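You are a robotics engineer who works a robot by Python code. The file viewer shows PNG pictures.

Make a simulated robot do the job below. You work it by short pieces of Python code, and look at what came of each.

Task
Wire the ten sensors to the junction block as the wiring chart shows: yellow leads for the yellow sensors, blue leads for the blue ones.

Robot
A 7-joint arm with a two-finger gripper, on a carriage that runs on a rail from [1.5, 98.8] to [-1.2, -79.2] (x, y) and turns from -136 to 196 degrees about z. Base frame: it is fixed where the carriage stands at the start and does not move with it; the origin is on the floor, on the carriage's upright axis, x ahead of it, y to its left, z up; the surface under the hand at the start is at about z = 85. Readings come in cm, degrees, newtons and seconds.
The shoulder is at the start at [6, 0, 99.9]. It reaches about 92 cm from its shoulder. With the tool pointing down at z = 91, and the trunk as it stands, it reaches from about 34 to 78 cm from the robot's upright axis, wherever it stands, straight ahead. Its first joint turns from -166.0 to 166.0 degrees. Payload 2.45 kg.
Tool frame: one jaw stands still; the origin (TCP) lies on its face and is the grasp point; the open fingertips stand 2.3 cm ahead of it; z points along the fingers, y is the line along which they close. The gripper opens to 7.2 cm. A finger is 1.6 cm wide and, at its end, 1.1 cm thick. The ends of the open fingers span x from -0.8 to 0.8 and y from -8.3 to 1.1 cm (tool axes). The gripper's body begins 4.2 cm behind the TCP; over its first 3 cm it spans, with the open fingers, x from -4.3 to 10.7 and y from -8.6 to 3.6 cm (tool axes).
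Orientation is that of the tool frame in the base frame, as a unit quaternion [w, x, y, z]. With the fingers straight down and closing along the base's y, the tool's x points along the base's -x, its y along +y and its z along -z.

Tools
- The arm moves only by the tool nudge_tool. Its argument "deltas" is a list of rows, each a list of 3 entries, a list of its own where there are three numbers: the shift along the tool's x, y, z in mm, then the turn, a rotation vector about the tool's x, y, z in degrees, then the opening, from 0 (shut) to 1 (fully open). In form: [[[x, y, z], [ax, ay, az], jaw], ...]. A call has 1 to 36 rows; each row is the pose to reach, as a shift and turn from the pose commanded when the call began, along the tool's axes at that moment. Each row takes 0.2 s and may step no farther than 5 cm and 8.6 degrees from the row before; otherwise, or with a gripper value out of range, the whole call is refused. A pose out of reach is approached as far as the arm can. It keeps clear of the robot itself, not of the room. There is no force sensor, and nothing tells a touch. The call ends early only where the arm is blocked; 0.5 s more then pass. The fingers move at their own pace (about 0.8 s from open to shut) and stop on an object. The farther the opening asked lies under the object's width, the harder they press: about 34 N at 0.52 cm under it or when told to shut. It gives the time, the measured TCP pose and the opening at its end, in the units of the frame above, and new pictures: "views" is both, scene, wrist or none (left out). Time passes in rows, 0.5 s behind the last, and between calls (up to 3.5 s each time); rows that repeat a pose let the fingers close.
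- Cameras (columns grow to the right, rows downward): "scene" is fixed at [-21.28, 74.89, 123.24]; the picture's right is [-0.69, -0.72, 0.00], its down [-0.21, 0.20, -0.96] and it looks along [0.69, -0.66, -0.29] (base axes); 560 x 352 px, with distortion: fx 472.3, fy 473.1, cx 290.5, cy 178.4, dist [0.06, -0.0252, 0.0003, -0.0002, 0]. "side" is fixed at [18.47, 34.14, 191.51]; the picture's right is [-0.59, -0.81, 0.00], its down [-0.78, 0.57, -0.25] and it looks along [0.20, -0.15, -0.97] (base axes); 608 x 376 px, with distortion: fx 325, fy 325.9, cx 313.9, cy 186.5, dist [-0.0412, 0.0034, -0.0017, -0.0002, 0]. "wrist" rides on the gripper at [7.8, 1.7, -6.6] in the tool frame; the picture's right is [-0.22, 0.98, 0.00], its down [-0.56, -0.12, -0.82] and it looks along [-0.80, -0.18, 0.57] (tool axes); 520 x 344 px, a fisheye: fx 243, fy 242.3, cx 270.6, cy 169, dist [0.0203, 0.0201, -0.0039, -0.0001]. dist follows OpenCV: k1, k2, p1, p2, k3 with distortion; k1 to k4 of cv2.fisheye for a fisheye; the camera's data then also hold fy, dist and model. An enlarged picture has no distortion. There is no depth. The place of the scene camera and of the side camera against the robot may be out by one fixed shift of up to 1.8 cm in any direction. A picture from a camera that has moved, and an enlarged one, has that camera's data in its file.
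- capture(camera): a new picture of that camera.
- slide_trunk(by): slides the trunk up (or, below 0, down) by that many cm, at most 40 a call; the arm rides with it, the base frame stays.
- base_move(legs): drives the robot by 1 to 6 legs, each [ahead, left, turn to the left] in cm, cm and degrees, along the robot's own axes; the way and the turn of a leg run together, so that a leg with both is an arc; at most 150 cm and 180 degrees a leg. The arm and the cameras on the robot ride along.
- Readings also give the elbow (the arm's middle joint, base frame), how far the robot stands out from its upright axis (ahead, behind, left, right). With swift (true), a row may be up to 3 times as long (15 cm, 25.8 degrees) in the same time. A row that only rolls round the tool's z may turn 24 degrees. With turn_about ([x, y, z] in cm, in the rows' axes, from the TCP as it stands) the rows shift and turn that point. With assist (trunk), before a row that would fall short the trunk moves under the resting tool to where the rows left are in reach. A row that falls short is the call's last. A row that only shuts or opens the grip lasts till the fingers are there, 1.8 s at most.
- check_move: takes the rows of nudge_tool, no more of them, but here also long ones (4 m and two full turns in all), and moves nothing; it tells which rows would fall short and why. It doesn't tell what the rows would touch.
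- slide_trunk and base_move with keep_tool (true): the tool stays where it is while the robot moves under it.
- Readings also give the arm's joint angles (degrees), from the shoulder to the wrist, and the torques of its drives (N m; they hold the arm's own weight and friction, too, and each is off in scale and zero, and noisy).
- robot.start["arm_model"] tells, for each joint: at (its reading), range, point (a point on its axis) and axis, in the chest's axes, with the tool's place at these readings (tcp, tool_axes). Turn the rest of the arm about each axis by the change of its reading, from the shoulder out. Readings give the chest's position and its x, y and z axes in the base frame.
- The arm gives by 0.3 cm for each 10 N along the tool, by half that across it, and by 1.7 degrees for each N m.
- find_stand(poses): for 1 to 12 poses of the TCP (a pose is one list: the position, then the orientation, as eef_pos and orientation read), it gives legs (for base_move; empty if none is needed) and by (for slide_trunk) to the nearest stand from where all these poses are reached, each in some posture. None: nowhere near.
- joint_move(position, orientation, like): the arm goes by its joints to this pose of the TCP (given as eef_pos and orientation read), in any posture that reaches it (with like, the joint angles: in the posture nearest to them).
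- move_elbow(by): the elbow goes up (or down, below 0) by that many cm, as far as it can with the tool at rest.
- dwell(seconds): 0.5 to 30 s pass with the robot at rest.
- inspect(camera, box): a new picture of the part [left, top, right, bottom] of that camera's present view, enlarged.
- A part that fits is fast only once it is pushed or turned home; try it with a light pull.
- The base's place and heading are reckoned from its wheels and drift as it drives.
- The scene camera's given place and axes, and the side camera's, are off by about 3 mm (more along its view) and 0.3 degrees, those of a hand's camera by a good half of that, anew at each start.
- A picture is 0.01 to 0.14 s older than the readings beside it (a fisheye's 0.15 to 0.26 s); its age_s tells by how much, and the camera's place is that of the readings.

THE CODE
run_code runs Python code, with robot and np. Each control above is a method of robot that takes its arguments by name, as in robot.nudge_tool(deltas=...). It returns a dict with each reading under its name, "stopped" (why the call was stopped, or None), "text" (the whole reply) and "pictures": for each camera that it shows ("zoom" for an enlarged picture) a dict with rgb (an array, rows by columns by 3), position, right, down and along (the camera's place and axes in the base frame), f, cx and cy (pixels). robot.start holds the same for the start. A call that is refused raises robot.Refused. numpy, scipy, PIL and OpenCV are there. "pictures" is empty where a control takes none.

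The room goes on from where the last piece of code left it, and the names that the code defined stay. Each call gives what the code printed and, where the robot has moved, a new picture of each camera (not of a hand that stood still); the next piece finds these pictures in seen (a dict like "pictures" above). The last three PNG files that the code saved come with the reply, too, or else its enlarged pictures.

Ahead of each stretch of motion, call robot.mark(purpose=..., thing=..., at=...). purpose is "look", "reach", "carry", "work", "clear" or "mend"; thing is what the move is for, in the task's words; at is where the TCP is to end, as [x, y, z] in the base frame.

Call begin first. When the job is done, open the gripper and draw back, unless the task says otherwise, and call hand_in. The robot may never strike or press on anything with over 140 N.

Request:
begin()

```text
The code runs in /workdir/runs/start0.
clock: 0.0
eef_pos: [46.68, -5.27, 119.51]
orientation: [0.0, -0.001, 1.0, 0.001]
finger_gap: 7.21
joint angles: [-22.7, 7.9, -34.5, 93.7, -24.3, 95.6, -41.2]
joint torques: [-0.48, -12.53, -0.67, -8.23, -0.09, 0.01, -0.1]
elbow: [14.91, 1.17, 139.87]
trunk travel left (down, up): [-48.2, 10.8]
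robot x, y, heading: [0.17, -0.11, 0.2]
stands out: [53.2, 22.8, 120.0, 100.4]
chest position: [-0.03, 0.08, 99.77]
chest axes: [[1.0, 0.0, 0.0], [0.0, 1.0, 0.0], [0.0, 0.0, 1.0]]
at 0 s; pictures: scene, wrist, side
```

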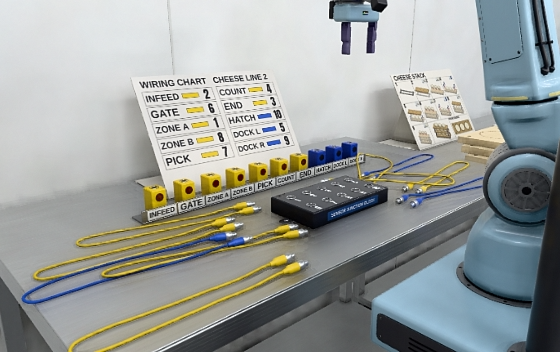

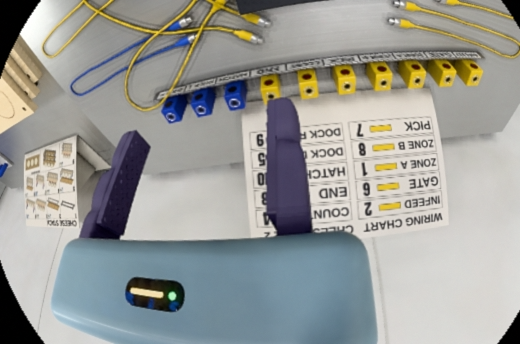

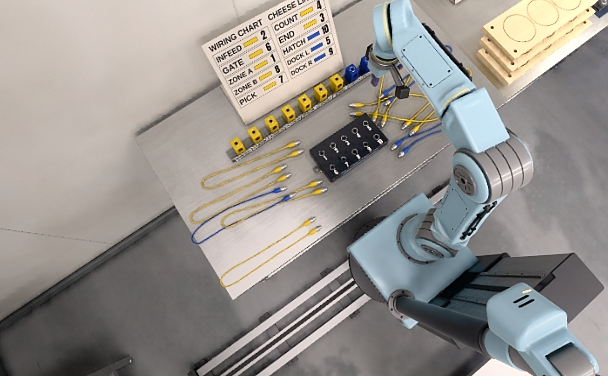

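```python
import json
print(robot.start.keys())
print(robot.start['arm_model'])
for k,v in robot.start['pictures'].items(): print(k,{a:b for a,b in v.items() if a!='rgb'})
from PIL import Image
def zoom(cam,box,name):
    r=robot.inspect(camera=cam,box=box)
    p=r['pictures']['zoom']
    Image.fromarray(p['rgb']).save(name)
    print(name,p['rgb'].shape,{a:b for a,b in p.items() if a!='rgb'})
    return p
z1=zoom('scene',[120,60,320,190],'z1.png')
z2=zoom('scene',[260,160,400,240],'z2.png')
z3=zoom('side',[300,105,400,190],'z3.png')
```

```text
dict_keys(['stopped', 'text', 'clock', 'eef_pos', 'orientation', 'finger_gap', 'joint angles', 'joint torques', 'elbow', 'trunk travel left (down, up)', 'robot x, y, heading', 'stands out', 'chest position', 'chest axes', 'pictures', 'arm_model'])
{'at': [-22.73, 7.87, -34.5, 93.74, -24.34, 95.57, -41.18], 'range': [[-164.0, 164.0], [-84.0, 118.0], [-147.0, 147.0], [2.0, 147.0], [-164.0, 164.0], [-164.0, 164.0], [-172.0, 172.0]], 'point': [[6.0, 0.0, -16.84], [6.0, 0.0, 0.0], [7.54, 0.65, 12.06], [14.85, 1.36, 39.77], [25.55, -0.67, 41.69], [46.74, -5.3, 37.78], [46.74, -5.3, 30.78]], 'axis': [[0.0, 0.0, -1.0], [-0.3864, 0.9223, 0.0], [0.1263, 0.0529, 0.9906], [0.199, 0.9769, -0.0776], [0.9615, -0.21, -0.1772], [0.5703, 0.6517, -0.5], [0.0001, 0.0001, -1.0]], 'slides': [False, False, False, False, False, False, False], 'tcp': [46.74, -5.3, 19.62], 'tool_axes': [[-1.0, 0.0001, -0.0001], [0.0001, 1.0, 0.0001], [0.0001, 0.0001, -1.0]]}
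scene {'position': array([-21.28,  74.89, 123.24]), 'right': array([-0.6891, -0.7247,  0.    ]), 'down': array([-0.2107,  0.2004, -0.9568]), 'along': array([ 0.6934, -0.6593, -0.2908]), 'f': 472.3, 'cx': 290.5, 'cy': 178.4, 'fy': 473.1, 'dist': array([ 0.06  , -0.0252,  0.0003, -0.0002,  0.    ]), 'model': 'radial', 'age_s': 0.052}
wrist {'position': array([ 39.04,  -3.77, 126.04]), 'right': array([ 0.2176,  0.976 , -0.0014]), 'down': array([ 0.5607, -0.1239,  0.8187]), 'along': array([ 0.7989, -0.1789, -0.5743]), 'f': 243.0, 'cx': 270.6, 'cy': 169.0, 'fy': 242.3, 'dist': array([ 0.0203,  0.0201, -0.0039, -0.0001]), 'model': 'fisheye', 'age_s': 0.232}
side {'position': array([ 18.47,  34.14, 191.51]), 'right': array([-0.5917, -0.8062,  0.    ]), 'down': array([-0.7814,  0.5735, -0.2459]), 'along': array([ 0.1983, -0.1455, -0.9693]), 'f': 325.0, 'cx': 313.9, 'cy': 186.5, 'fy': 325.9, 'dist': array([-0.0412,  0.0034, -0.0017, -0.0002,  0.    ]), 'model': 'radial', 'age_s': 0.046}
z1.png (350, 560, 3) {'position': array([-21.28,  74.89, 123.24]), 'right': array([-0.6891, -0.7247,  0.    ]), 'down': array([-0.2107,  0.2004, -0.9568]), 'along': array([ 0.6934, -0.6593, -0.2908]), 'f': 1278.5, 'cx': 469.0, 'cy': 318.6, 'age_s': 0.052}
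z2.png (350, 560, 3) {'position': array([-21.28,  74.89, 123.24]), 'right': array([-0.6891, -0.7247,  0.    ]), 'down': array([-0.2107,  0.2004, -0.9568]), 'along': array([ 0.6934, -0.6593, -0.2908]), 'f': 1894.5, 'cx': 122.2, 'cy': 88.5, 'age_s': 0.052}
z3.png (378, 608, 3) {'position': array([ 18.47,  34.14, 191.51]), 'right': array([-0.5917, -0.8062,  0.    ]), 'down': array([-0.7814,  0.5735, -0.2459]), 'along': array([ 0.1983, -0.1455, -0.9693]), 'f': 1442.5, 'cx': 142.9, 'cy': 362.0, 'age_s': 0.046}
at 0 s; pictures: z1.png, z2.png, z3.png
```

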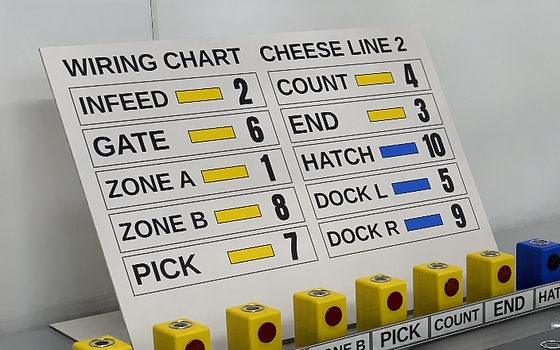

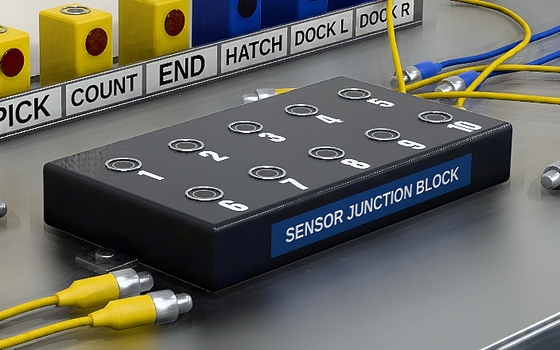

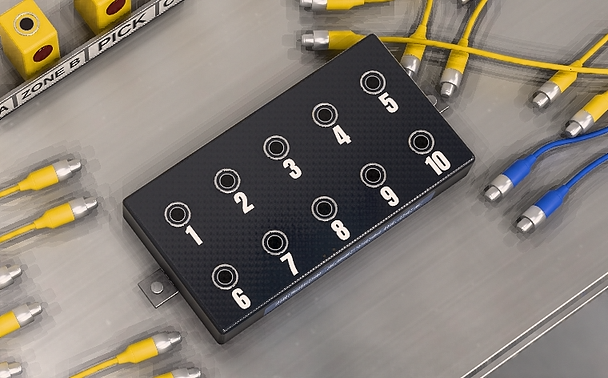

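```python
z1=zoom('side',[180,130,340,300],'z1.png')
z2=zoom('side',[335,45,475,170],'z2.png')
z3=zoom('side',[220,60,380,170],'z3.png')
```

```text
z1.png (378, 608, 3) {'position': array([ 18.47,  34.14, 191.51]), 'right': array([-0.5917, -0.8062,  0.    ]), 'down': array([-0.7814,  0.5735, -0.2459]), 'along': array([ 0.1983, -0.1455, -0.9693]), 'f': 715.4, 'cx': 424.2, 'cy': 124.7, 'age_s': 0.046}
z2.png (378, 608, 3) {'position': array([ 18.47,  34.14, 191.51]), 'right': array([-0.5917, -0.8062,  0.    ]), 'down': array([-0.7814,  0.5735, -0.2459]), 'along': array([ 0.1983, -0.1455, -0.9693]), 'f': 968.0, 'cx': 28.5, 'cy': 426.5, 'age_s': 0.046}
z3.png (378, 608, 3) {'position': array([ 18.47,  34.14, 191.51]), 'right': array([-0.5917, -0.8062,  0.    ]), 'down': array([-0.7814,  0.5735, -0.2459]), 'along': array([ 0.1983, -0.1455, -0.9693]), 'f': 1109.8, 'cx': 351.7, 'cy': 433.7, 'age_s': 0.046}
at 0 s; pictures: z1.png, z2.png, z3.png
```

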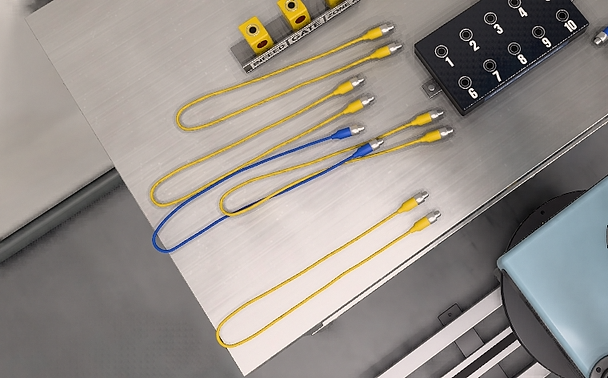

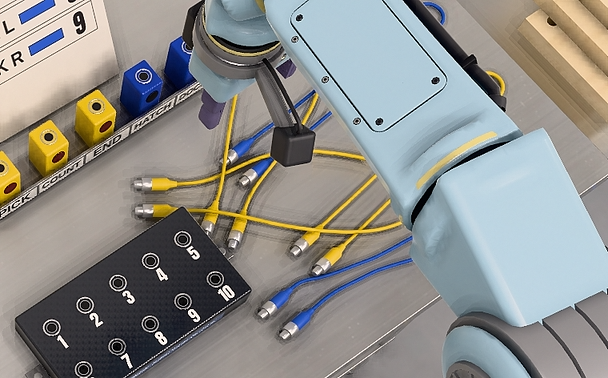

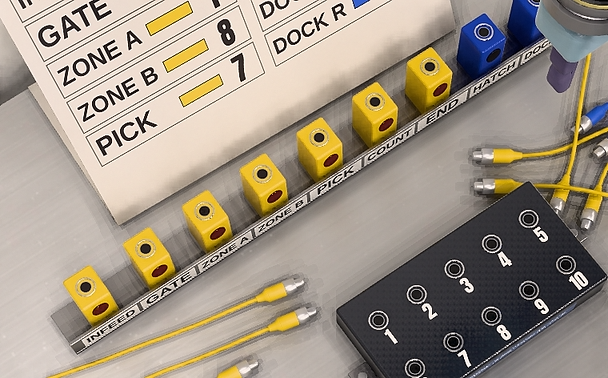

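```python
z4=zoom('scene',[345,135,495,215],'z1.png')
z5=zoom('scene',[135,150,275,230],'z2.png')
z6=zoom('scene',[190,190,330,290],'z3.png')
```

```text
z1.png (350, 560, 3) {'position': array([-21.28,  74.89, 123.24]), 'right': array([-0.6891, -0.7247,  0.    ]), 'down': array([-0.2107,  0.2004, -0.9568]), 'along': array([ 0.6934, -0.6593, -0.2908]), 'f': 1786.4, 'cx': -206.0, 'cy': 187.8, 'age_s': 0.052}
z2.png (350, 560, 3) {'position': array([-21.28,  74.89, 123.24]), 'right': array([-0.6891, -0.7247,  0.    ]), 'down': array([-0.2107,  0.2004, -0.9568]), 'along': array([ 0.6934, -0.6593, -0.2908]), 'f': 1903.4, 'cx': 622.4, 'cy': 128.4, 'age_s': 0.052}
z3.png (350, 560, 3) {'position': array([-21.28,  74.89, 123.24]), 'right': array([-0.6891, -0.7247,  0.    ]), 'down': array([-0.2107,  0.2004, -0.9568]), 'along': array([ 0.6934, -0.6593, -0.2908]), 'f': 1661.9, 'cx': 386.7, 'cy': -40.7, 'age_s': 0.052}
at 0 s; pictures: z1.png, z2.png, z3.png
```

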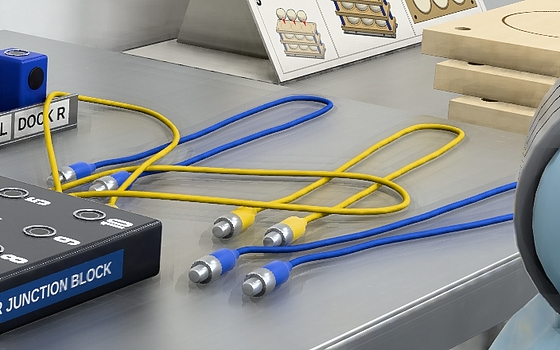

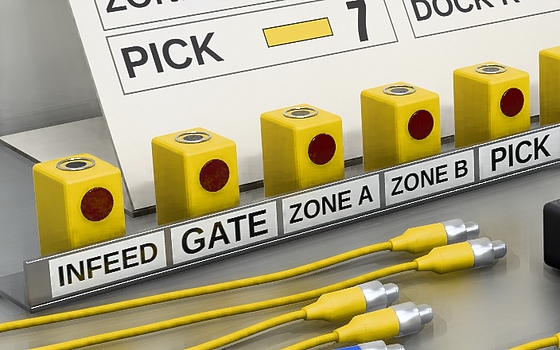

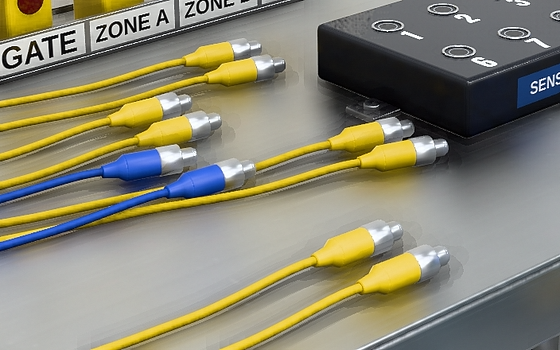

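```python
w1=zoom('wrist',[140,50,330,150],'z1.png')
w2=zoom('wrist',[320,0,510,125],'z2.png')
w3=zoom('wrist',[40,0,290,130],'z3.png')
```

```text
z1.png (520, 520, 3) {'position': array([ 39.04,  -3.77, 126.04]), 'right': array([ 0.2176,  0.976 , -0.0014]), 'down': array([ 0.5607, -0.1239,  0.8187]), 'along': array([ 0.7989, -0.1789, -0.5743]), 'f': 569.2, 'cx': 366.3, 'cy': 449.7, 'age_s': 0.232}
z2.png (520, 520, 3) {'position': array([ 39.04,  -3.77, 126.04]), 'right': array([ 0.2176,  0.976 , -0.0014]), 'down': array([ 0.5607, -0.1239,  0.8187]), 'along': array([ 0.7989, -0.1789, -0.5743]), 'f': 265.5, 'cx': -49.6, 'cy': 569.2, 'age_s': 0.232}
z3.png (520, 520, 3) {'position': array([ 39.04,  -3.77, 126.04]), 'right': array([ 0.2176,  0.976 , -0.0014]), 'down': array([ 0.5607, -0.1239,  0.8187]), 'along': array([ 0.7989, -0.1789, -0.5743]), 'f': 232.2, 'cx': 497.9, 'cy': 497.9, 'age_s': 0.232}
at 0 s; pictures: z1.png, z2.png, z3.png
```

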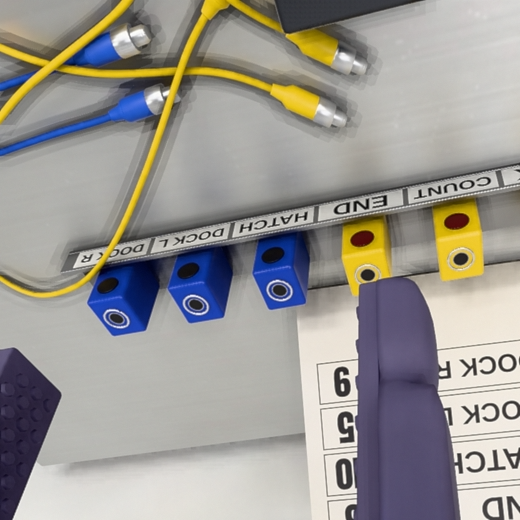

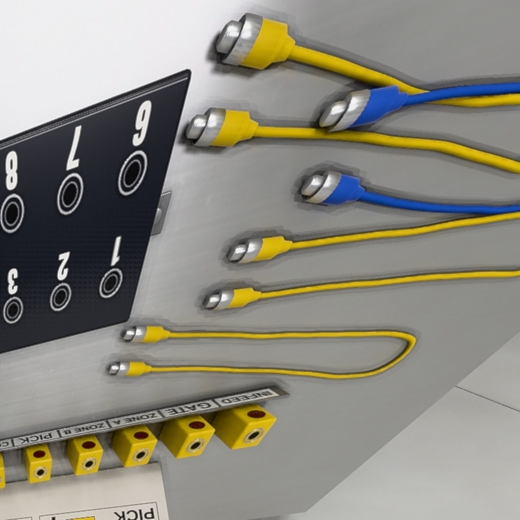

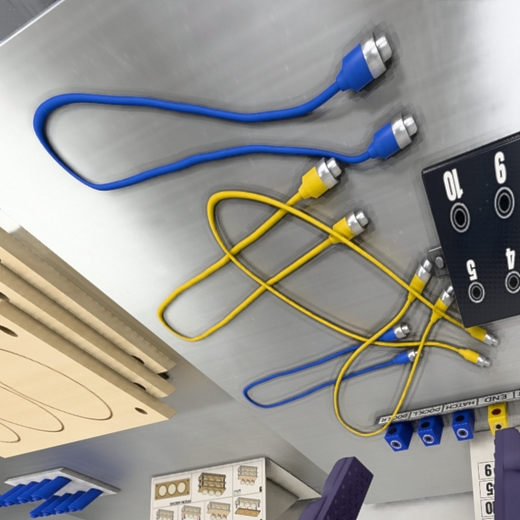

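```python
import cv2
from scipy.spatial.transform import Rotation as Rot
from PIL import ImageDraw
np.set_printoptions(precision=2,suppress=True,linewidth=160)
def zoom(cam,box,name=None):
    r=robot.inspect(camera=cam,box=[int(round(b)) for b in box])
    p=r['pictures']['zoom']
    if name: Image.fromarray(p['rgb']).save(name)
    return p
def camR(p):
    R=np.array([p['right'],p['down'],p['along']],float)
    U,S,Vt=np.linalg.svd(R); return U@Vt
def proj(p,X):
    X=np.atleast_2d(np.array(X,float)); c=(X-np.array(p['position']))@camR(p).T
    fx=p['f']; fy=p.get('fy',fx)
    m=p.get('model')
    if m=='fisheye':
        r=np.hypot(c[:,0],c[:,1]); th=np.arctan2(r,c[:,2]); k=p['dist']
        td=th*(1+k[0]*th**2+k[1]*th**4+k[2]*th**6+k[3]*th**8)
        x=c[:,0]/np.maximum(r,1e-9)*td; y=c[:,1]/np.maximum(r,1e-9)*td
    else:
        x=c[:,0]/c[:,2]; y=c[:,1]/c[:,2]
        if m=='radial':
            k=p['dist']; r2=x*x+y*y; g=1+k[0]*r2+k[1]*r2**2+k[4]*r2**3
            x,y=x*g+2*k[2]*x*y+k[3]*(r2+2*x*x), y*g+k[2]*(r2+2*y*y)+2*k[3]*x*y
    return np.stack([fx*x+p['cx'],fy*y+p['cy']],1)
def ray(p,uv):
    fx=p['f']; fy=p.get('fy',fx); m=p.get('model')
    x=(uv[0]-p['cx'])/fx; y=(uv[1]-p['cy'])/fy
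    if m=='fisheye':
        td=np.hypot(x,y); th=td; k=p['dist']
        for i in range(20): th=td/(1+k[0]*th**2+k[1]*th**4+k[2]*th**6+k[3]*th**8)
        d=np.array([x/max(td,1e-9)*np.sin(th),y/max(td,1e-9)*np.sin(th),np.cos(th)])
    else:
        if m=='radial':
            K=np.array([[fx,0,p['cx']],[0,fy,p['cy']],[0,0,1]])
            x,y=cv2.undistortPoints(np.array([[uv]],float),K,np.array(p['dist']))[0,0]
        d=np.array([x,y,1.]); d/=np.linalg.norm(d)
    return np.array(p['position'],float),camR(p).T@d
def onz(p,uv,z):
    o,d=ray(p,uv); return o+d*(z-o[2])/d[2]
def tri(obs):
    A=np.zeros((3,3));b=np.zeros(3);rs=[ray(p,uv) for p,uv in obs]
    for o,d in rs:
        M=np.eye(3)-np.outer(d,d);A+=M;b+=M@o
    X=np.linalg.solve(A,b)
    return X,[float(np.linalg.norm(np.cross(X-o,d))) for o,d in rs]
def ortho(p,x0,x1,y0,y1,z,s):
    # picture: up=+x, left=+y ; s px per cm
    xs=x1-(np.arange(int((x1-x0)*s))+0.0)/s; ys=y1-(np.arange(int((y1-y0)*s))+0.0)/s
    YY,XX=np.meshgrid(ys,xs)
    uv=proj(p,np.stack([XX.ravel(),YY.ravel(),np.full(XX.size,z)],1)).astype(np.float32)
    return cv2.remap(p['rgb'],uv[:,0].reshape(XX.shape),uv[:,1].reshape(XX.shape),cv2.INTER_CUBIC)
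P0=robot.start['pictures']
# socket picks in earlier enlargements
sb=zoom('side',[300,105,400,190]); cb=zoom('scene',[260,160,400,240])
S_side={1:(177,214),2:(227,180),3:(276,147),4:(325,115),5:(373,82),6:(226,276),7:(275,242),8:(324,208),9:(373,175),10:(421,142)}
S_sc={1:(123,164),2:(186,145),3:(246,127),4:(301,110),5:(355,94),6:(204,193),7:(267,172),8:(326,153),9:(382,134),10:(435,117)}
for k in S_side:
    print(k,tri([(sb,S_side[k]),(cb,S_sc[k])]))
for k,uv in {6:(132,173),7:(70,194),8:(11,213),1:(111,283),2:(60,297),3:(13,309)}.items():
    print('w',k,tri([(sb,S_side[k]),(cb,S_sc[k]),(w2,uv)]))
for k,uv in {10:(460,216),9:(504,203),5:(476,292),4:(513,282)}.items():
    print('w',k,tri([(sb,S_side[k]),(cb,S_sc[k]),(w3,uv)]))
```

```text
1 (array([46.71, 10.23, 90.59]), [0.037549674514622364, 0.03754967451463967])
2 (array([46.66,  5.61, 90.58]), [0.05199771260644963, 0.05199771260645457])
3 (array([46.55,  1.04, 90.6 ]), [0.09318429160567562, 0.0931842916056671])
4 (array([46.43, -3.49, 90.63]), [0.059327924278378116, 0.05932792427838427])
5 (array([46.37, -8.13, 90.61]), [0.10758578147136127, 0.10758578147135517])
6 (array([40.76, 10.23, 90.55]), [0.0016362252507734004, 0.0016362252507569998])
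7 (array([40.67,  5.7 , 90.59]), [0.04805166063345705, 0.04805166063346825])
8 (array([40.62,  1.13, 90.56]), [0.07026254108019915, 0.07026254108020516])
9 (array([40.49, -3.41, 90.62]), [0.07663955241923157, 0.0766395524192163])
10 (array([40.41, -7.98, 90.61]), [0.10298753653254358, 0.10298753653256543])
w 6 (array([41.08,  9.88, 90.19]), [0.3356536785962339, 0.17546332623115654, 0.2664958419703269])
w 7 (array([40.99,  5.39, 90.28]), [0.3191129617173261, 0.157751888206799, 0.2605322321823731])
w 8 (array([40.9 ,  0.84, 90.31]), [0.2823454599349718, 0.15065507088154964, 0.2358062288493359])
w 1 (array([46.99,  9.88, 90.24]), [0.3130883327305121, 0.18496269333040513, 0.26176684406861866])
w 2 (array([46.9 ,  5.31, 90.31]), [0.27642691708674605, 0.13534517360321377, 0.2177570580030369])
w 3 (array([46.73,  0.82, 90.43]), [0.21692872951508338, 0.11176952125153458, 0.15273805952091446])
w 10 (array([40.64, -8.08, 90.49]), [0.15291745165228768, 0.23015677213321137, 0.2807018180955013])
w 9 (array([40.79, -3.64, 90.42]), [0.25966327318444227, 0.1894927768237715, 0.2910933482161369])
w 5 (array([46.52, -8.19, 90.56]), [0.11243079979059378, 0.18576305770238463, 0.18896617663241946])
w 4 (array([46.64, -3.69, 90.48]), [0.20521211850035295, 0.1024126891678069, 0.18269882936746043])
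at 0 s; pictures: 014_zoom.png, 015_zoom.png
```

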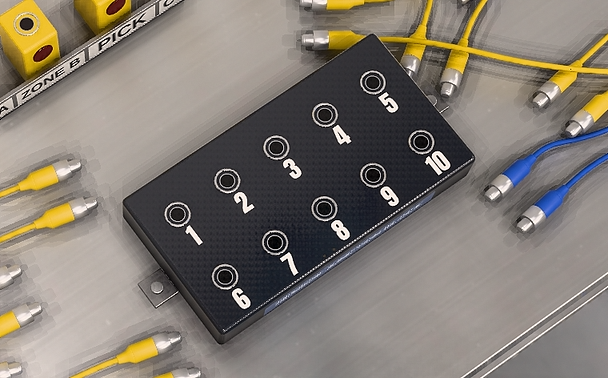

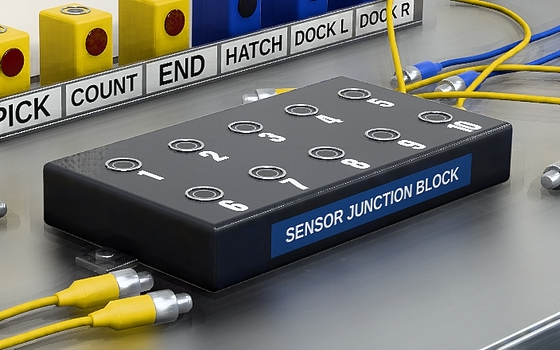

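```python
def grid(ps,name,cols=2):
    ims=[p['rgb'] if isinstance(p,dict) else p for p in ps]
    h=max(i.shape[0] for i in ims); w=max(i.shape[1] for i in ims)
    rows=(len(ims)+cols-1)//cols
    G=np.zeros((rows*h,cols*w,3),np.uint8)
    for k,i in enumerate(ims): G[k//cols*h:k//cols*h+i.shape[0],k%cols*w:k%cols*w+i.shape[1]]=i
    Image.fromarray(G).save(name)
sa=zoom('side',[222,105,322,167],'z1.png'); sb2=zoom('side',[285,55,385,117],'z2.png')
wa=zoom('wrist',[330,40,490,110],'z3.png')
```

```text
at 0 s; pictures: z1.png, z2.png, z3.png
```

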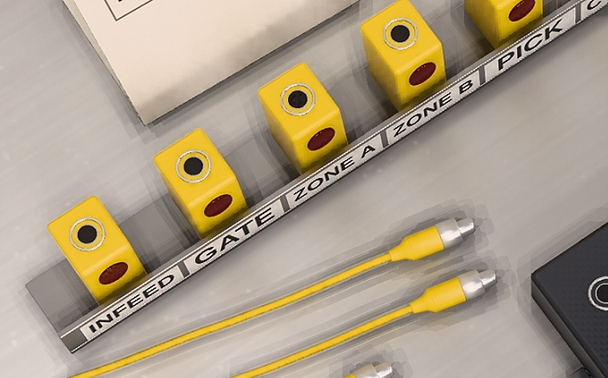

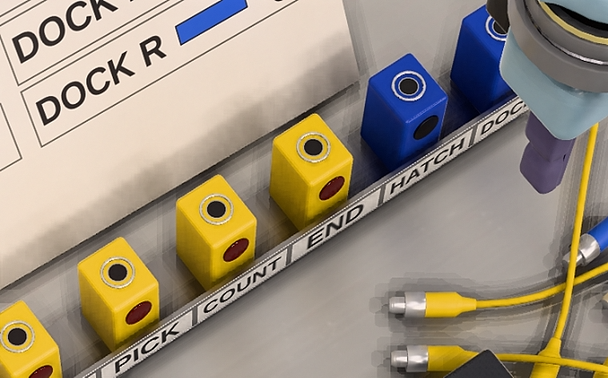

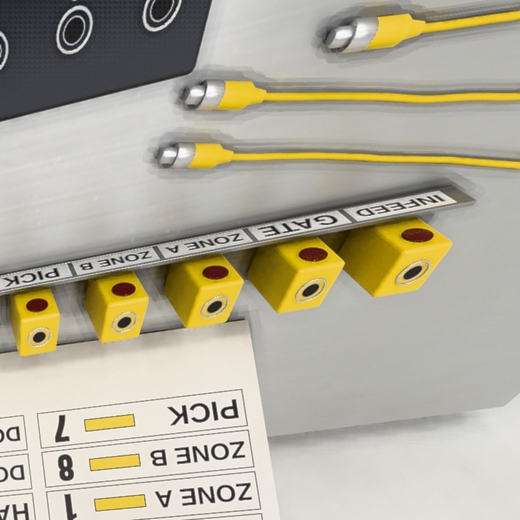

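```python
ca=zoom('scene',[135,160,230,219],'z1.png'); cb2=zoom('scene',[215,140,310,199],'z2.png'); cc=zoom('scene',[285,125,380,184],'z3.png')
```

```text
at 0 s; pictures: z1.png, z2.png, z3.png
```

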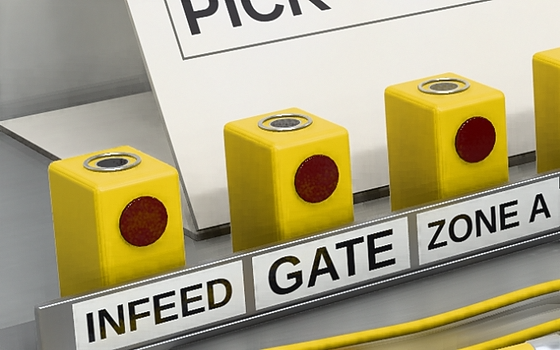

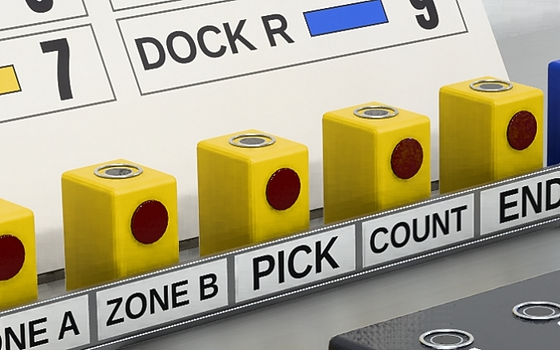

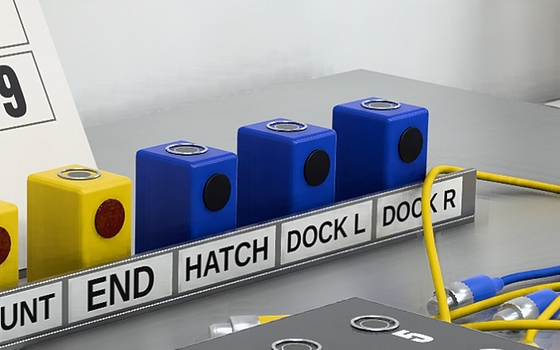

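```python
from scipy.optimize import least_squares
names=['INFEED','GATE','ZONE A','ZONE B','PICK','COUNT','END','HATCH','DOCK L','DOCK R']
OBS=[]  # (key, camname, pic, uv)
for k in S_side: OBS+= [(k,'side',sb,S_side[k]),(k,'scene',cb,S_sc[k])]
for k,uv in {6:(132,173),7:(70,194),8:(11,213),1:(111,283),2:(60,297),3:(13,309)}.items(): OBS.append((k,'wrist',w2,uv))
for k,uv in {10:(460,216),9:(504,203),5:(476,292),4:(513,282)}.items(): OBS.append((k,'wrist',w3,uv))
for k,uv in zip(names[:4],[(87,234),(192.5,166),(297,99.5),(400,34)]): OBS.append((k,'side',sa,uv))
for k,uv in zip(names[3:8],[(17,336.5),(117.5,272),(216.5,209),(313,147),(408.5,86)]): OBS.append((k,'side',sb2,uv))
for k,uv in zip(names[:5],[(412.5,272),(311,290),(215,306.5),(124,322.5),(38.5,337.5)]): OBS.append((k,'wrist',wa,uv))
for k,uv in zip(names[5:],[(460.5,259),(367,274.5),(279,290),(195.5,304.5),(116.5,318.5)]): OBS.append((k,'wrist',w1,uv))
for k,uv in zip(names[:3],[(112,162),(285,123),(444,86.5)]): OBS.append((k,'scene',ca,uv))
for k,uv in zip(names[3:7],[(119,171.5),(253.5,140.5),(377,111.5),(490,86)]): OBS.append((k,'scene',cb2,uv))
for k,uv in zip(names[6:],[(79,174),(186,149.5),(286.5,126),(380.5,104.5)]): OBS.append((k,'scene',cc,uv))
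def adj(p,dp,dr):
    q=dict(p); R=Rot.from_rotvec(np.radians(dr)).as_matrix()
    q['position']=np.array(p['position'])+dp
    for a in('right','down','along'): q[a]=R@np.array(p[a])
    return q
def socks(x):
    S={}
    bx,by,bz,ba,pp,rr=x[:6]; u=np.array([np.sin(ba),-np.cos(ba),0]); v=np.array([-np.cos(ba),-np.sin(ba),0])
    for k in range(1,11): S[k]=np.array([bx,by,bz])+u*pp*((k-1)%5-2)+v*rr*((k-1)//5-0.5)
    sx,sy,sz,sa_,sp=x[6:11]; u=np.array([np.sin(sa_),-np.cos(sa_),0])
    for i,k in enumerate(names): S[k]=np.array([sx,sy,sz])+u*sp*(i-4.5)
    return S
def res(x):
    S=socks(x); sh=x[11:14]; c={'side':(sh+x[14:17],x[17:20]),'scene':(sh+x[20:23],x[23:26]),'wrist':(x[26:29],x[29:32])}
    r=[]
    for k,cn,p,uv in OBS: r+=list((proj(adj(p,*c[cn]),S[k])[0]-uv)/0.7)
    r+=list(sh/1.0)+list(x[14:17]/.25)+list(x[17:20]/.25)+list(x[20:23]/.25)+list(x[23:26]/.25)+list(x[26:29]/.15)+list(x[29:32]/.2)
    return np.array(r)
x0=np.r_[43.5,1,90.5,0,4.6,6, 63,1,92,0,5.5,np.zeros(21)]
sol=least_squares(res,x0); x=sol.x
print(x[:11],np.degrees(x[[3,9]]));print(x[11:].reshape(-1,3)); print(np.abs(sol.fun).max(),sol.fun.std())
cov=np.linalg.inv(sol.jac.T@sol.jac); print(np.sqrt(np.diag(cov))[:14])
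SOCK=socks(x); 
for k in SOCK: print(k,SOCK[k])
CAL={'side':(x[11:14]+x[14:17],x[17:20]),'scene':(x[11:14]+x[20:23],x[23:26])}
```

```text
[44.24  0.96 88.93 -0.02  4.6   6.   65.5   0.62 91.46 -0.01  6.82] [-0.97 -0.85]
[[ 0.34 -0.08 -0.89]
 [-0.08  0.13  0.14]
 [ 0.06 -0.09 -0.03]
 [ 0.11 -0.13 -0.2 ]
 [ 0.2   0.22  0.18]
 [-0.01  0.    0.02]
 [ 0.09 -0.06 -0.1 ]]
1.8739461546714358 0.5427790468429627
[0.18 0.16 0.25 0.   0.02 0.03 0.23 0.17 0.26 0.   0.03 0.39 0.41 0.3 ]
1 [47.4  10.11 88.93]
2 [47.32  5.51 88.93]
3 [47.24  0.91 88.93]
4 [47.17 -3.7  88.93]
5 [47.09 -8.3  88.93]
6 [41.4  10.22 88.93]
7 [41.32  5.61 88.93]
8 [41.24  1.01 88.93]
9 [41.16 -3.6  88.93]
10 [41.09 -8.2  88.93]
INFEED [65.95 31.29 91.46]
GATE [65.85 24.47 91.46]
ZONE A [65.75 17.66 91.46]
ZONE B [65.65 10.84 91.46]
PICK [65.55  4.03 91.46]
COUNT [65.44 -2.79 91.46]
END [65.34 -9.6  91.46]
HATCH [ 65.24 -16.42  91.46]
DOCK L [ 65.14 -23.23  91.46]
DOCK R [ 65.04 -30.05  91.46]
at 0 s; pictures: none, as the robot has not moved
```

```python
def cal(cam,p): return adj(p,*CAL[cam]) if cam in CAL else p
def mosaic(cam,x0,x1,y0,y1,z,s,tile=None):
    base=cal(cam,robot.capture(camera=cam)['pictures'][cam])
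    H,W=base['rgb'].shape[:2]
    xs=x1-np.arange(int((x1-x0)*s))/s; ys=y1-np.arange(int((y1-y0)*s))/s
    YY,XX=np.meshgrid(ys,xs); X=np.stack([XX.ravel(),YY.ravel(),np.full(XX.size,z)],1)
    uv=proj(base,X); out=np.zeros((XX.size,3),np.uint8)
    tw,th=tile or (W//6,H//6)
    for a in range(0,W,tw-10):
        for b in range(0,H,th-10):
            m=(uv[:,0]>=a+(5 if a else 0))&(uv[:,0]<min(a+tw-5,W))&(uv[:,1]>=b+(5 if b else 0))&(uv[:,1]<min(b+th-5,H))
            if m.sum()<5: continue
            a0=min(a,W-tw); b0=min(b,H-th)
            try: p=cal(cam,zoom(cam,[a0,b0,a0+tw,b0+th]))
            except Exception as e: continue
            q=proj(p,X[m]).astype(np.float32); n=len(q); pad=(-n)%1000
            q=np.vstack([q,np.zeros((pad,2),np.float32)]).reshape(-1,1000,2)
            out[m]=cv2.remap(p['rgb'],q[...,0],q[...,1],cv2.INTER_CUBIC).reshape(-1,3)[:n]
    return out.reshape(XX.shape+(3,))
def axes(im,x0,x1,y0,y1,s,step=5):
    I=Image.fromarray(im); d=ImageDraw.Draw(I)
    for xx in np.arange(np.ceil(x0/step)*step,x1+1e-6,step):
        d.text((1,(x1-xx)*s-5),'%g'%xx,fill=(255,0,0))
        for yy in np.arange(np.ceil(y0/step)*step,y1+1e-6,step):
            u,v=(y1-yy)*s,(x1-xx)*s; d.line([u-2,v,u+2,v],fill=(255,0,0)); d.line([u,v-2,u,v+2],fill=(255,0,0))
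    for yy in np.arange(np.ceil(y0/step)*step,y1+1e-6,step): d.text(((y1-yy)*s-5,1),'%g'%yy,fill=(255,0,0))
    return I
im=mosaic('side',20,80,-5,65,85.8,16); axes(im,20,80,-5,65,16).save('z1.png')
im=mosaic('side',20,80,-65,5,85.8,16); axes(im,20,80,-65,5,16).save('z2.png')
im=mosaic('wrist',20,80,-65,5,85.8,16); axes(im,20,80,-65,5,16).save('z3.png')
```

```text
at 0 s; pictures: z1.png, z2.png, z3.png
```

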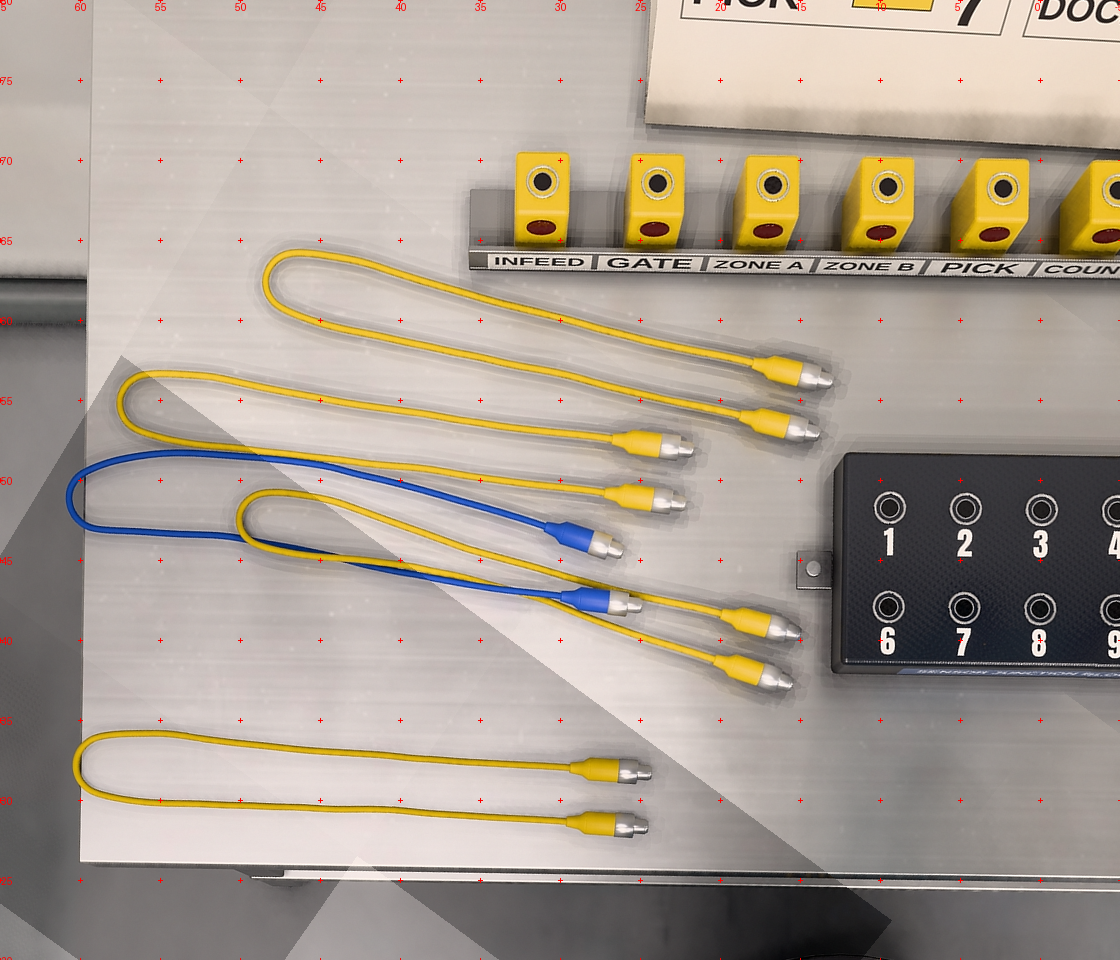

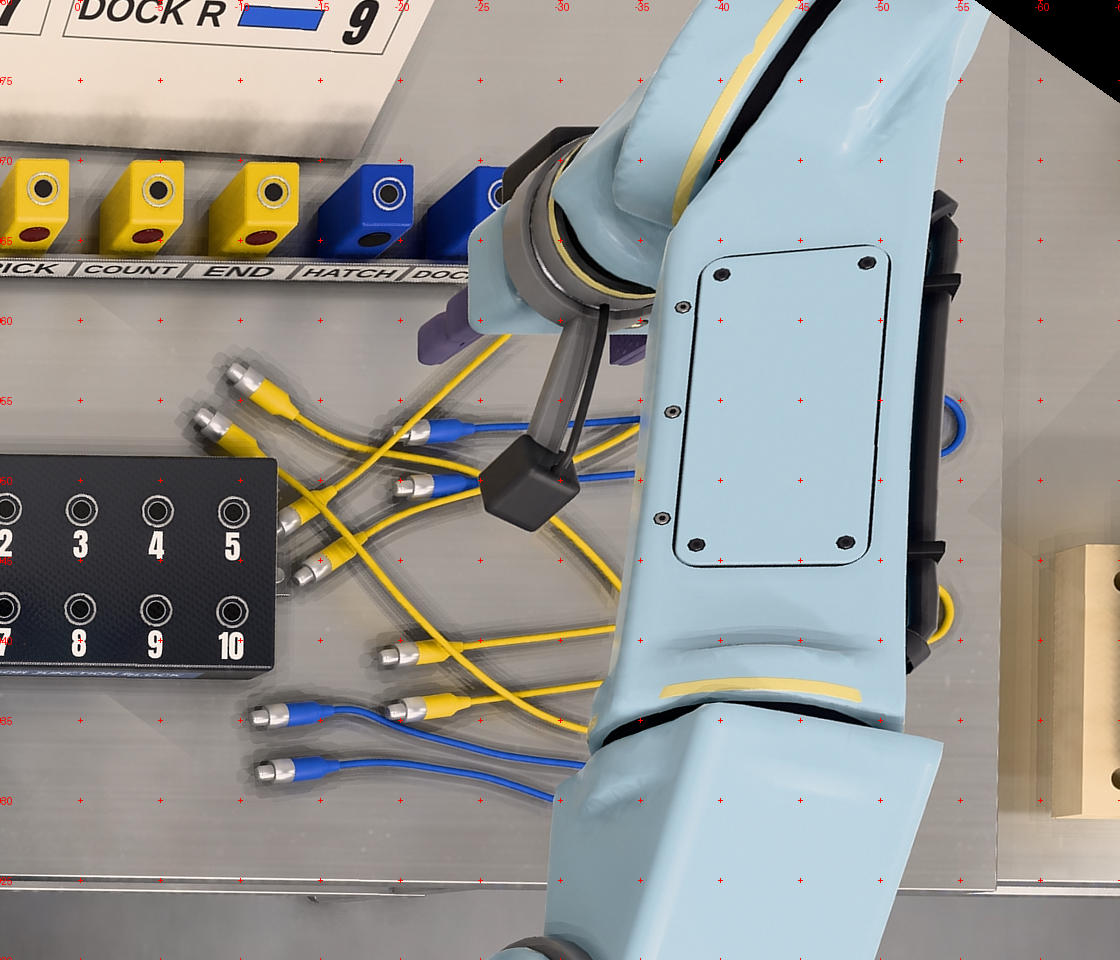

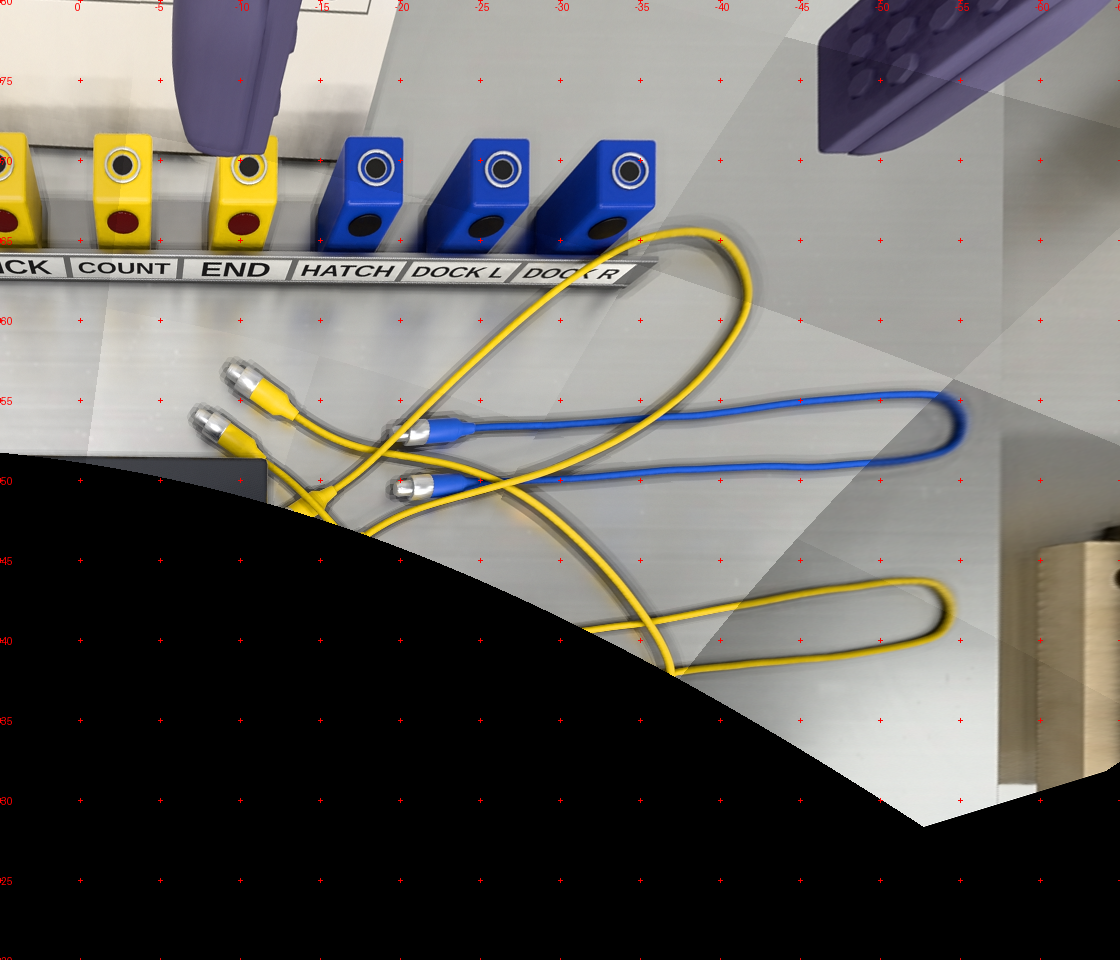

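```python
g1=zoom('scene',[310,0,404,59]); g2=zoom('scene',[250,240,320,284]); 
def boxat(cam,X,w=None):
    base=cal(cam,P0[cam]) if cam!='wrist' else robot.capture(camera='wrist')['pictures']['wrist']
    H,W=base['rgb'].shape[:2]; u,v=proj(base,X)[0]; w=w or W/6; h=w*H/W
    a=np.clip(u-w/2,0,W-w); b=np.clip(v-h/2,0,H-h); return [a,b,a+w,b+h]
def zat(cam,X,w=None,name=None): return cal(cam,zoom(cam,boxat(cam,X,w),name))
g3=zat('scene',[47,48,85.5]); g4=zat('scene',[44,33,85.5])
grid([g1,g2,g3,g4],'z1.png')
g5=zat('side',[45,42,85.5],70); g6=zat('side',[30,27,85.5],40); g7=zat('side',[48,-15,85.5],60); g8=zat('scene',[50,-18,86],70)
grid([g5,g6,g7,g8],'z2.png')
g9=zoom('wrist',[60,80,340,260],'z3.png')
```

```text
at 0 s; pictures: z1.png, z2.png, z3.png
```

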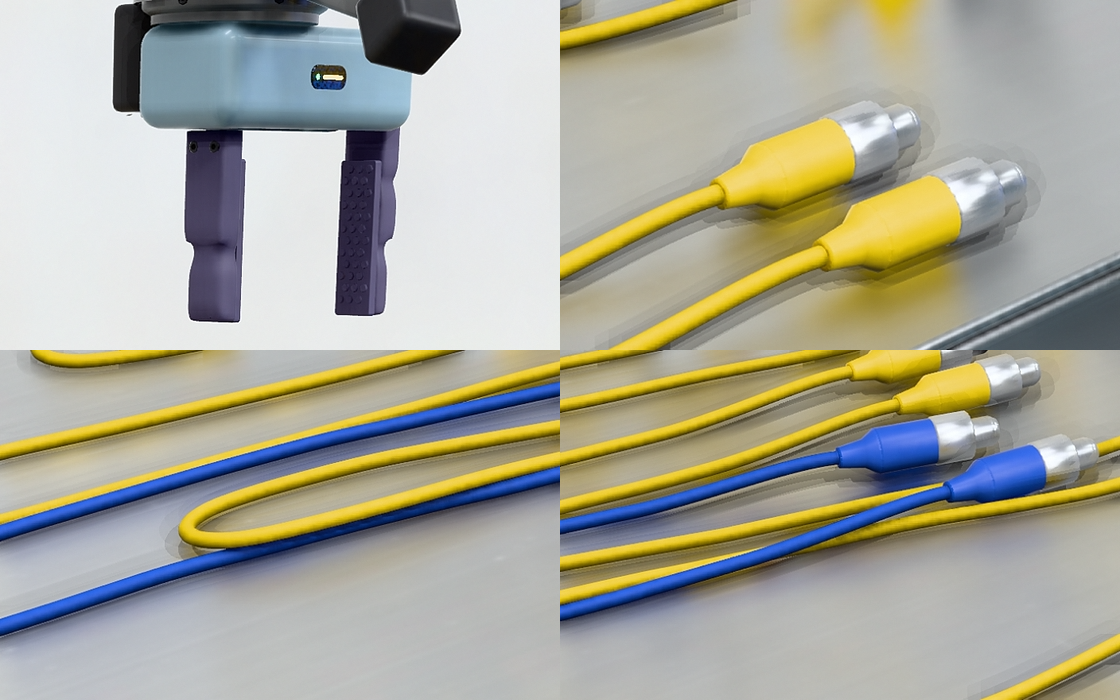

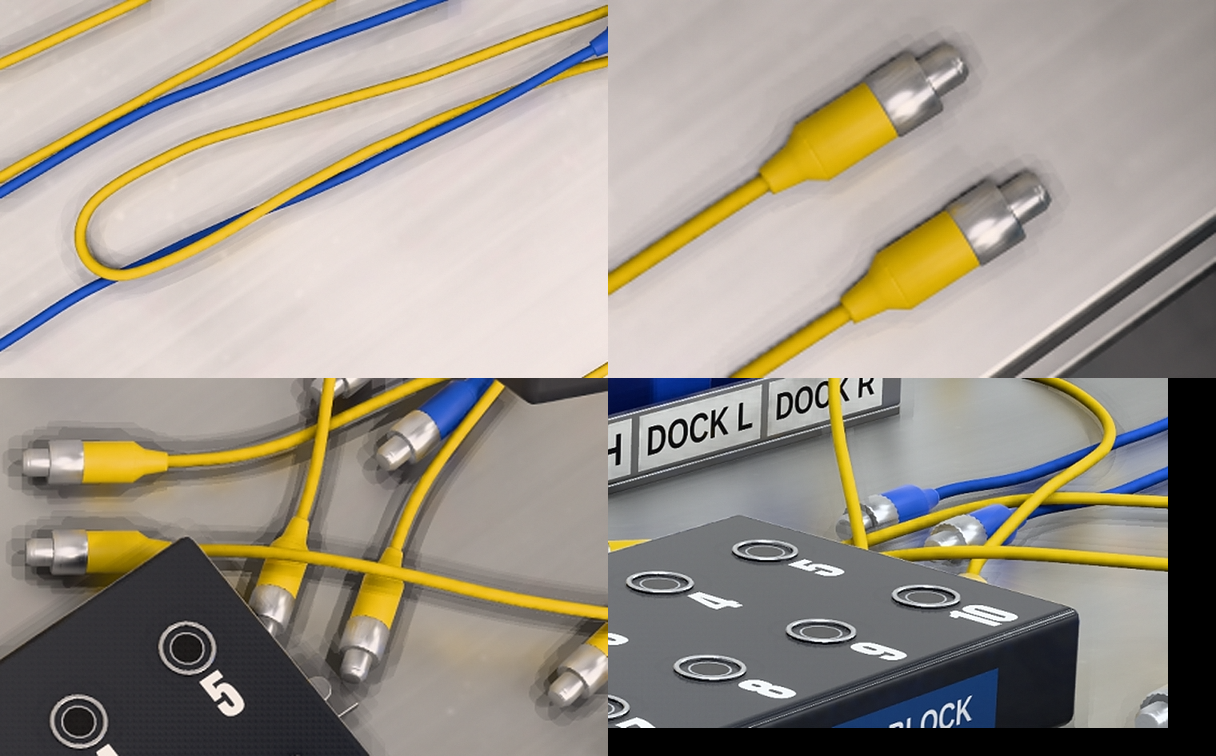

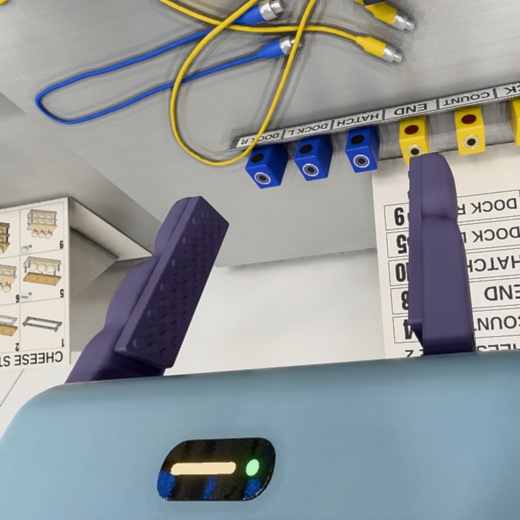

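```python
AM=robot.start['arm_model']
def q2R(q): return Rot.from_quat([q[1],q[2],q[3],q[0]]).as_matrix()
def R2q(R):
    q=Rot.from_matrix(R).as_quat(); return [q[3],q[0],q[1],q[2]]
def fk(q):
    R=np.eye(3);t=np.zeros(3);pts=[];axs=[]
    for i in range(7):
        p=np.array(AM['point'][i]);a=np.array(AM['axis'][i]);a=a/np.linalg.norm(a)
        pts.append(R@p+t);axs.append(R@a)
        Ri=Rot.from_rotvec(a*np.radians(q[i]-AM['at'][i])).as_matrix()
        t=R@(p-Ri@p)+t;R=R@Ri
    return R@np.array(AM['tcp'])+t,R@np.array(AM['tool_axes']).T,np.array(pts),np.array(axs)
UP=np.array([0,0,1.])
ALPHA=30.
def toolR(d,n,a=None):
    # d: plug axis (towards its tip), n: unit vector square to it, in the finger plane, on the fingertips' side
    a=np.radians(ALPHA if a is None else a); d=np.array(d,float);d/=np.linalg.norm(d); n=np.array(n,float);n-=d*(n@d);n/=np.linalg.norm(n)
    z=np.sin(a)*d+np.cos(a)*n; x=-np.cos(a)*d+np.sin(a)*n
    return np.stack([x,np.cross(z,x),z],1)
def hdir(deg): return np.array([np.cos(np.radians(deg)),np.sin(np.radians(deg)),0])
def pickR(deg,a=None): return toolR(hdir(deg),-UP,a)
def insR(deg,a=None): return toolR(-UP,hdir(deg),a)
ST={'p':np.array(robot.start['eef_pos']),'R':q2R(robot.start['orientation']),'jaw':1.0,'last':robot.start}
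def row(p,R,jaw,p0=None,R0=None):
    p0=ST['p'] if p0 is None else p0; R0=ST['R'] if R0 is None else R0
    return [[float(v) for v in R0.T@(np.array(p)-p0)*10],[float(v) for v in np.degrees(Rot.from_matrix(R0.T@R).as_rotvec())],float(jaw)]
def chk(poses,off=np.zeros(3)):
    r=robot.check_move(deltas=[row(np.array(p)-off,R,0.3) for p,R in poses]); return r
r=chk([([55,20,97],pickR(-90)),([55,18,88],pickR(-90)),([55,20,100],pickR(-90)),([63,31,97],insR(0)),([63,31,94],insR(0)),([45,10,97],insR(0)),([45,10,92],insR(0)),([39.5,1,92],insR(0))])
print(r)
```

```text
{'stopped': None, 'text': 'would fall short: row 6, 7, 8 (row 6: joint 4, 5 at its end (1 is at the shoulder); short by 3.6 cm and 0.0 degrees; the last pose is in reach with the trunk moved by -25.0 cm; with assist the robot looks for a place from which the rows are in reach)', 'would fall short': 'row 6, 7, 8 (row 6: joint 4, 5 at its end (1 is at the shoulder); short by 3.6 cm and 0.0 degrees; the last pose is in reach with the trunk moved by -25.0 cm; with assist the robot looks for a place from which the rows are in reach)', 'pictures': {}}
at 0 s; pictures: scene, wrist, side
```

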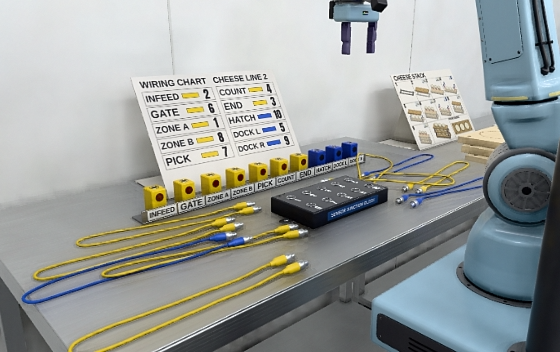

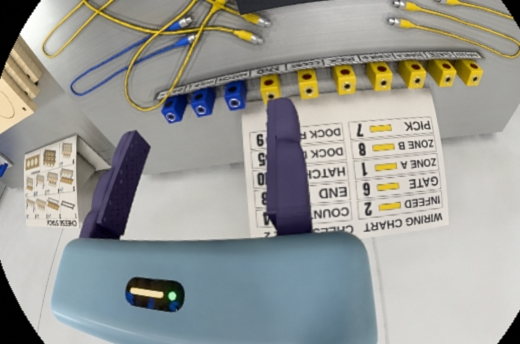

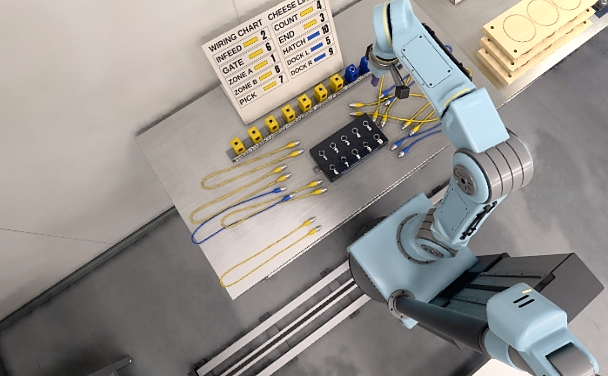

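```python
RNG=np.array(AM['range']); CH0=np.array([0,0,99.9])
def jac(q):
    p,R,pts,axs=fk(q); return p,R,np.vstack([np.cross(axs,p-pts).T,axs.T*20])
def ik(q,p,R,chest=CH0,it=60,center=0.0):
    q=np.array(q,float)
    for i in range(it):
        pp,RR,J=jac(q); e=np.r_[np.array(p)-chest-pp,20*Rot.from_matrix(R@RR.T).as_rotvec()]
        if np.linalg.norm(e)<0.01 and i>2: break
        Jp=J.T@np.linalg.inv(J@J.T+1.0*np.eye(6)); dq=np.degrees(Jp@e)
        s=np.abs(dq).max()
        if s>15: dq*=15/s
        q=np.clip(q+dq,RNG[:,0],RNG[:,1])
    return q,np.linalg.norm(e)
def follow(q,poses,chest=CH0,start=None):
    p0,R0,_,_=fk(q); p0=p0+chest; out=[]
    for p,R in poses:
        rv=Rot.from_matrix(R0.T@R).as_rotvec(); n=int(max(np.linalg.norm(np.array(p)-p0)/4,np.degrees(np.linalg.norm(rv))/8,1))+1; w=0
        for k in range(1,n+1):
            q,e=ik(q,p0+(np.array(p)-p0)*k/n,R0@Rot.from_rotvec(rv*k/n).as_matrix(),chest,it=12); w=max(w,e)
        out.append((q.copy(),w,fk(q)[2][3]+chest)); p0=np.array(p,float);R0=R
    return out
q0=np.array(AM['at'])
seq=[([55,20,97],pickR(-90)),([55,18,88],pickR(-90)),([55,20,100],pickR(-90)),([63,31,97],insR(0)),([63,31,94],insR(0)),([45,10,97],insR(0)),([45,10,92],insR(0)),([39.5,1,92],insR(0))]
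for o in follow(q0,seq): print(o[0].round(0),round(o[1],2),o[2].round(0))
print()
seq=[([50,-22,97],pickR(90)),([50,-22,88],pickR(90)),([50,-22,100],pickR(90)),([63,-30,97],insR(0)),([63,-30,94],insR(0)),([45,-8,97],insR(0)),([45,-8,92],insR(0))]
for o in follow(q0,seq): print(o[0].round(0),round(o[1],2),o[2].round(0))
```

```text
[-56.  46. -42.  87. -22.  79.  88.] 0.0 [ 26.  24. 126.]
[-53.  52. -39.  93. -14.  64.  93.] 0.0 [ 28.  26. 122.]
[-56.  44. -43.  85. -24.  84.  85.] 0.0 [ 25.  24. 127.]
[-62.  45. -37. 103.  62. -18. 168.] 0.0 [ 22.  26. 127.]
[-58.  46. -31. 103.  60. -23. 172.] 0.02 [ 24.  26. 126.]
[ 16.  23.  46. 147.  57. -71. 172.] 4.64 [ 25.  -2. 136.]
[ 26.  47.  61. 147.  68. -99. 172.] 5.07 [ 35. -10. 126.]
[ 55.  47.  70. 147.  55. -98. 169.] 17.57 [ 27. -23. 127.]

[  25.   36.  -15.   95.    7.   88. -171.] 0.0 [ 30. -12. 130.]
[  27.   44.  -12.   98.   15.   75. -172.] 0.04 [ 33. -15. 126.]
[  26.   34.  -13.   93.    4.   92. -169.] 0.0 [ 29. -12. 132.]
[  64.   46.   42.  104.  -42.  -15. -172.] 0.25 [ 22. -27. 126.]
[  61.   47.   37.  105.  -40.  -20. -172.] 0.01 [ 23. -27. 125.]
[  43.   18.   27.  147.    1.  -57. -172.] 6.18 [ 19. -10. 137.]
[  37.   29.   20.  147.    7.  -71. -172.] 7.21 [ 25. -13. 134.]
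at 0 s; pictures: none, as the robot has not moved
```

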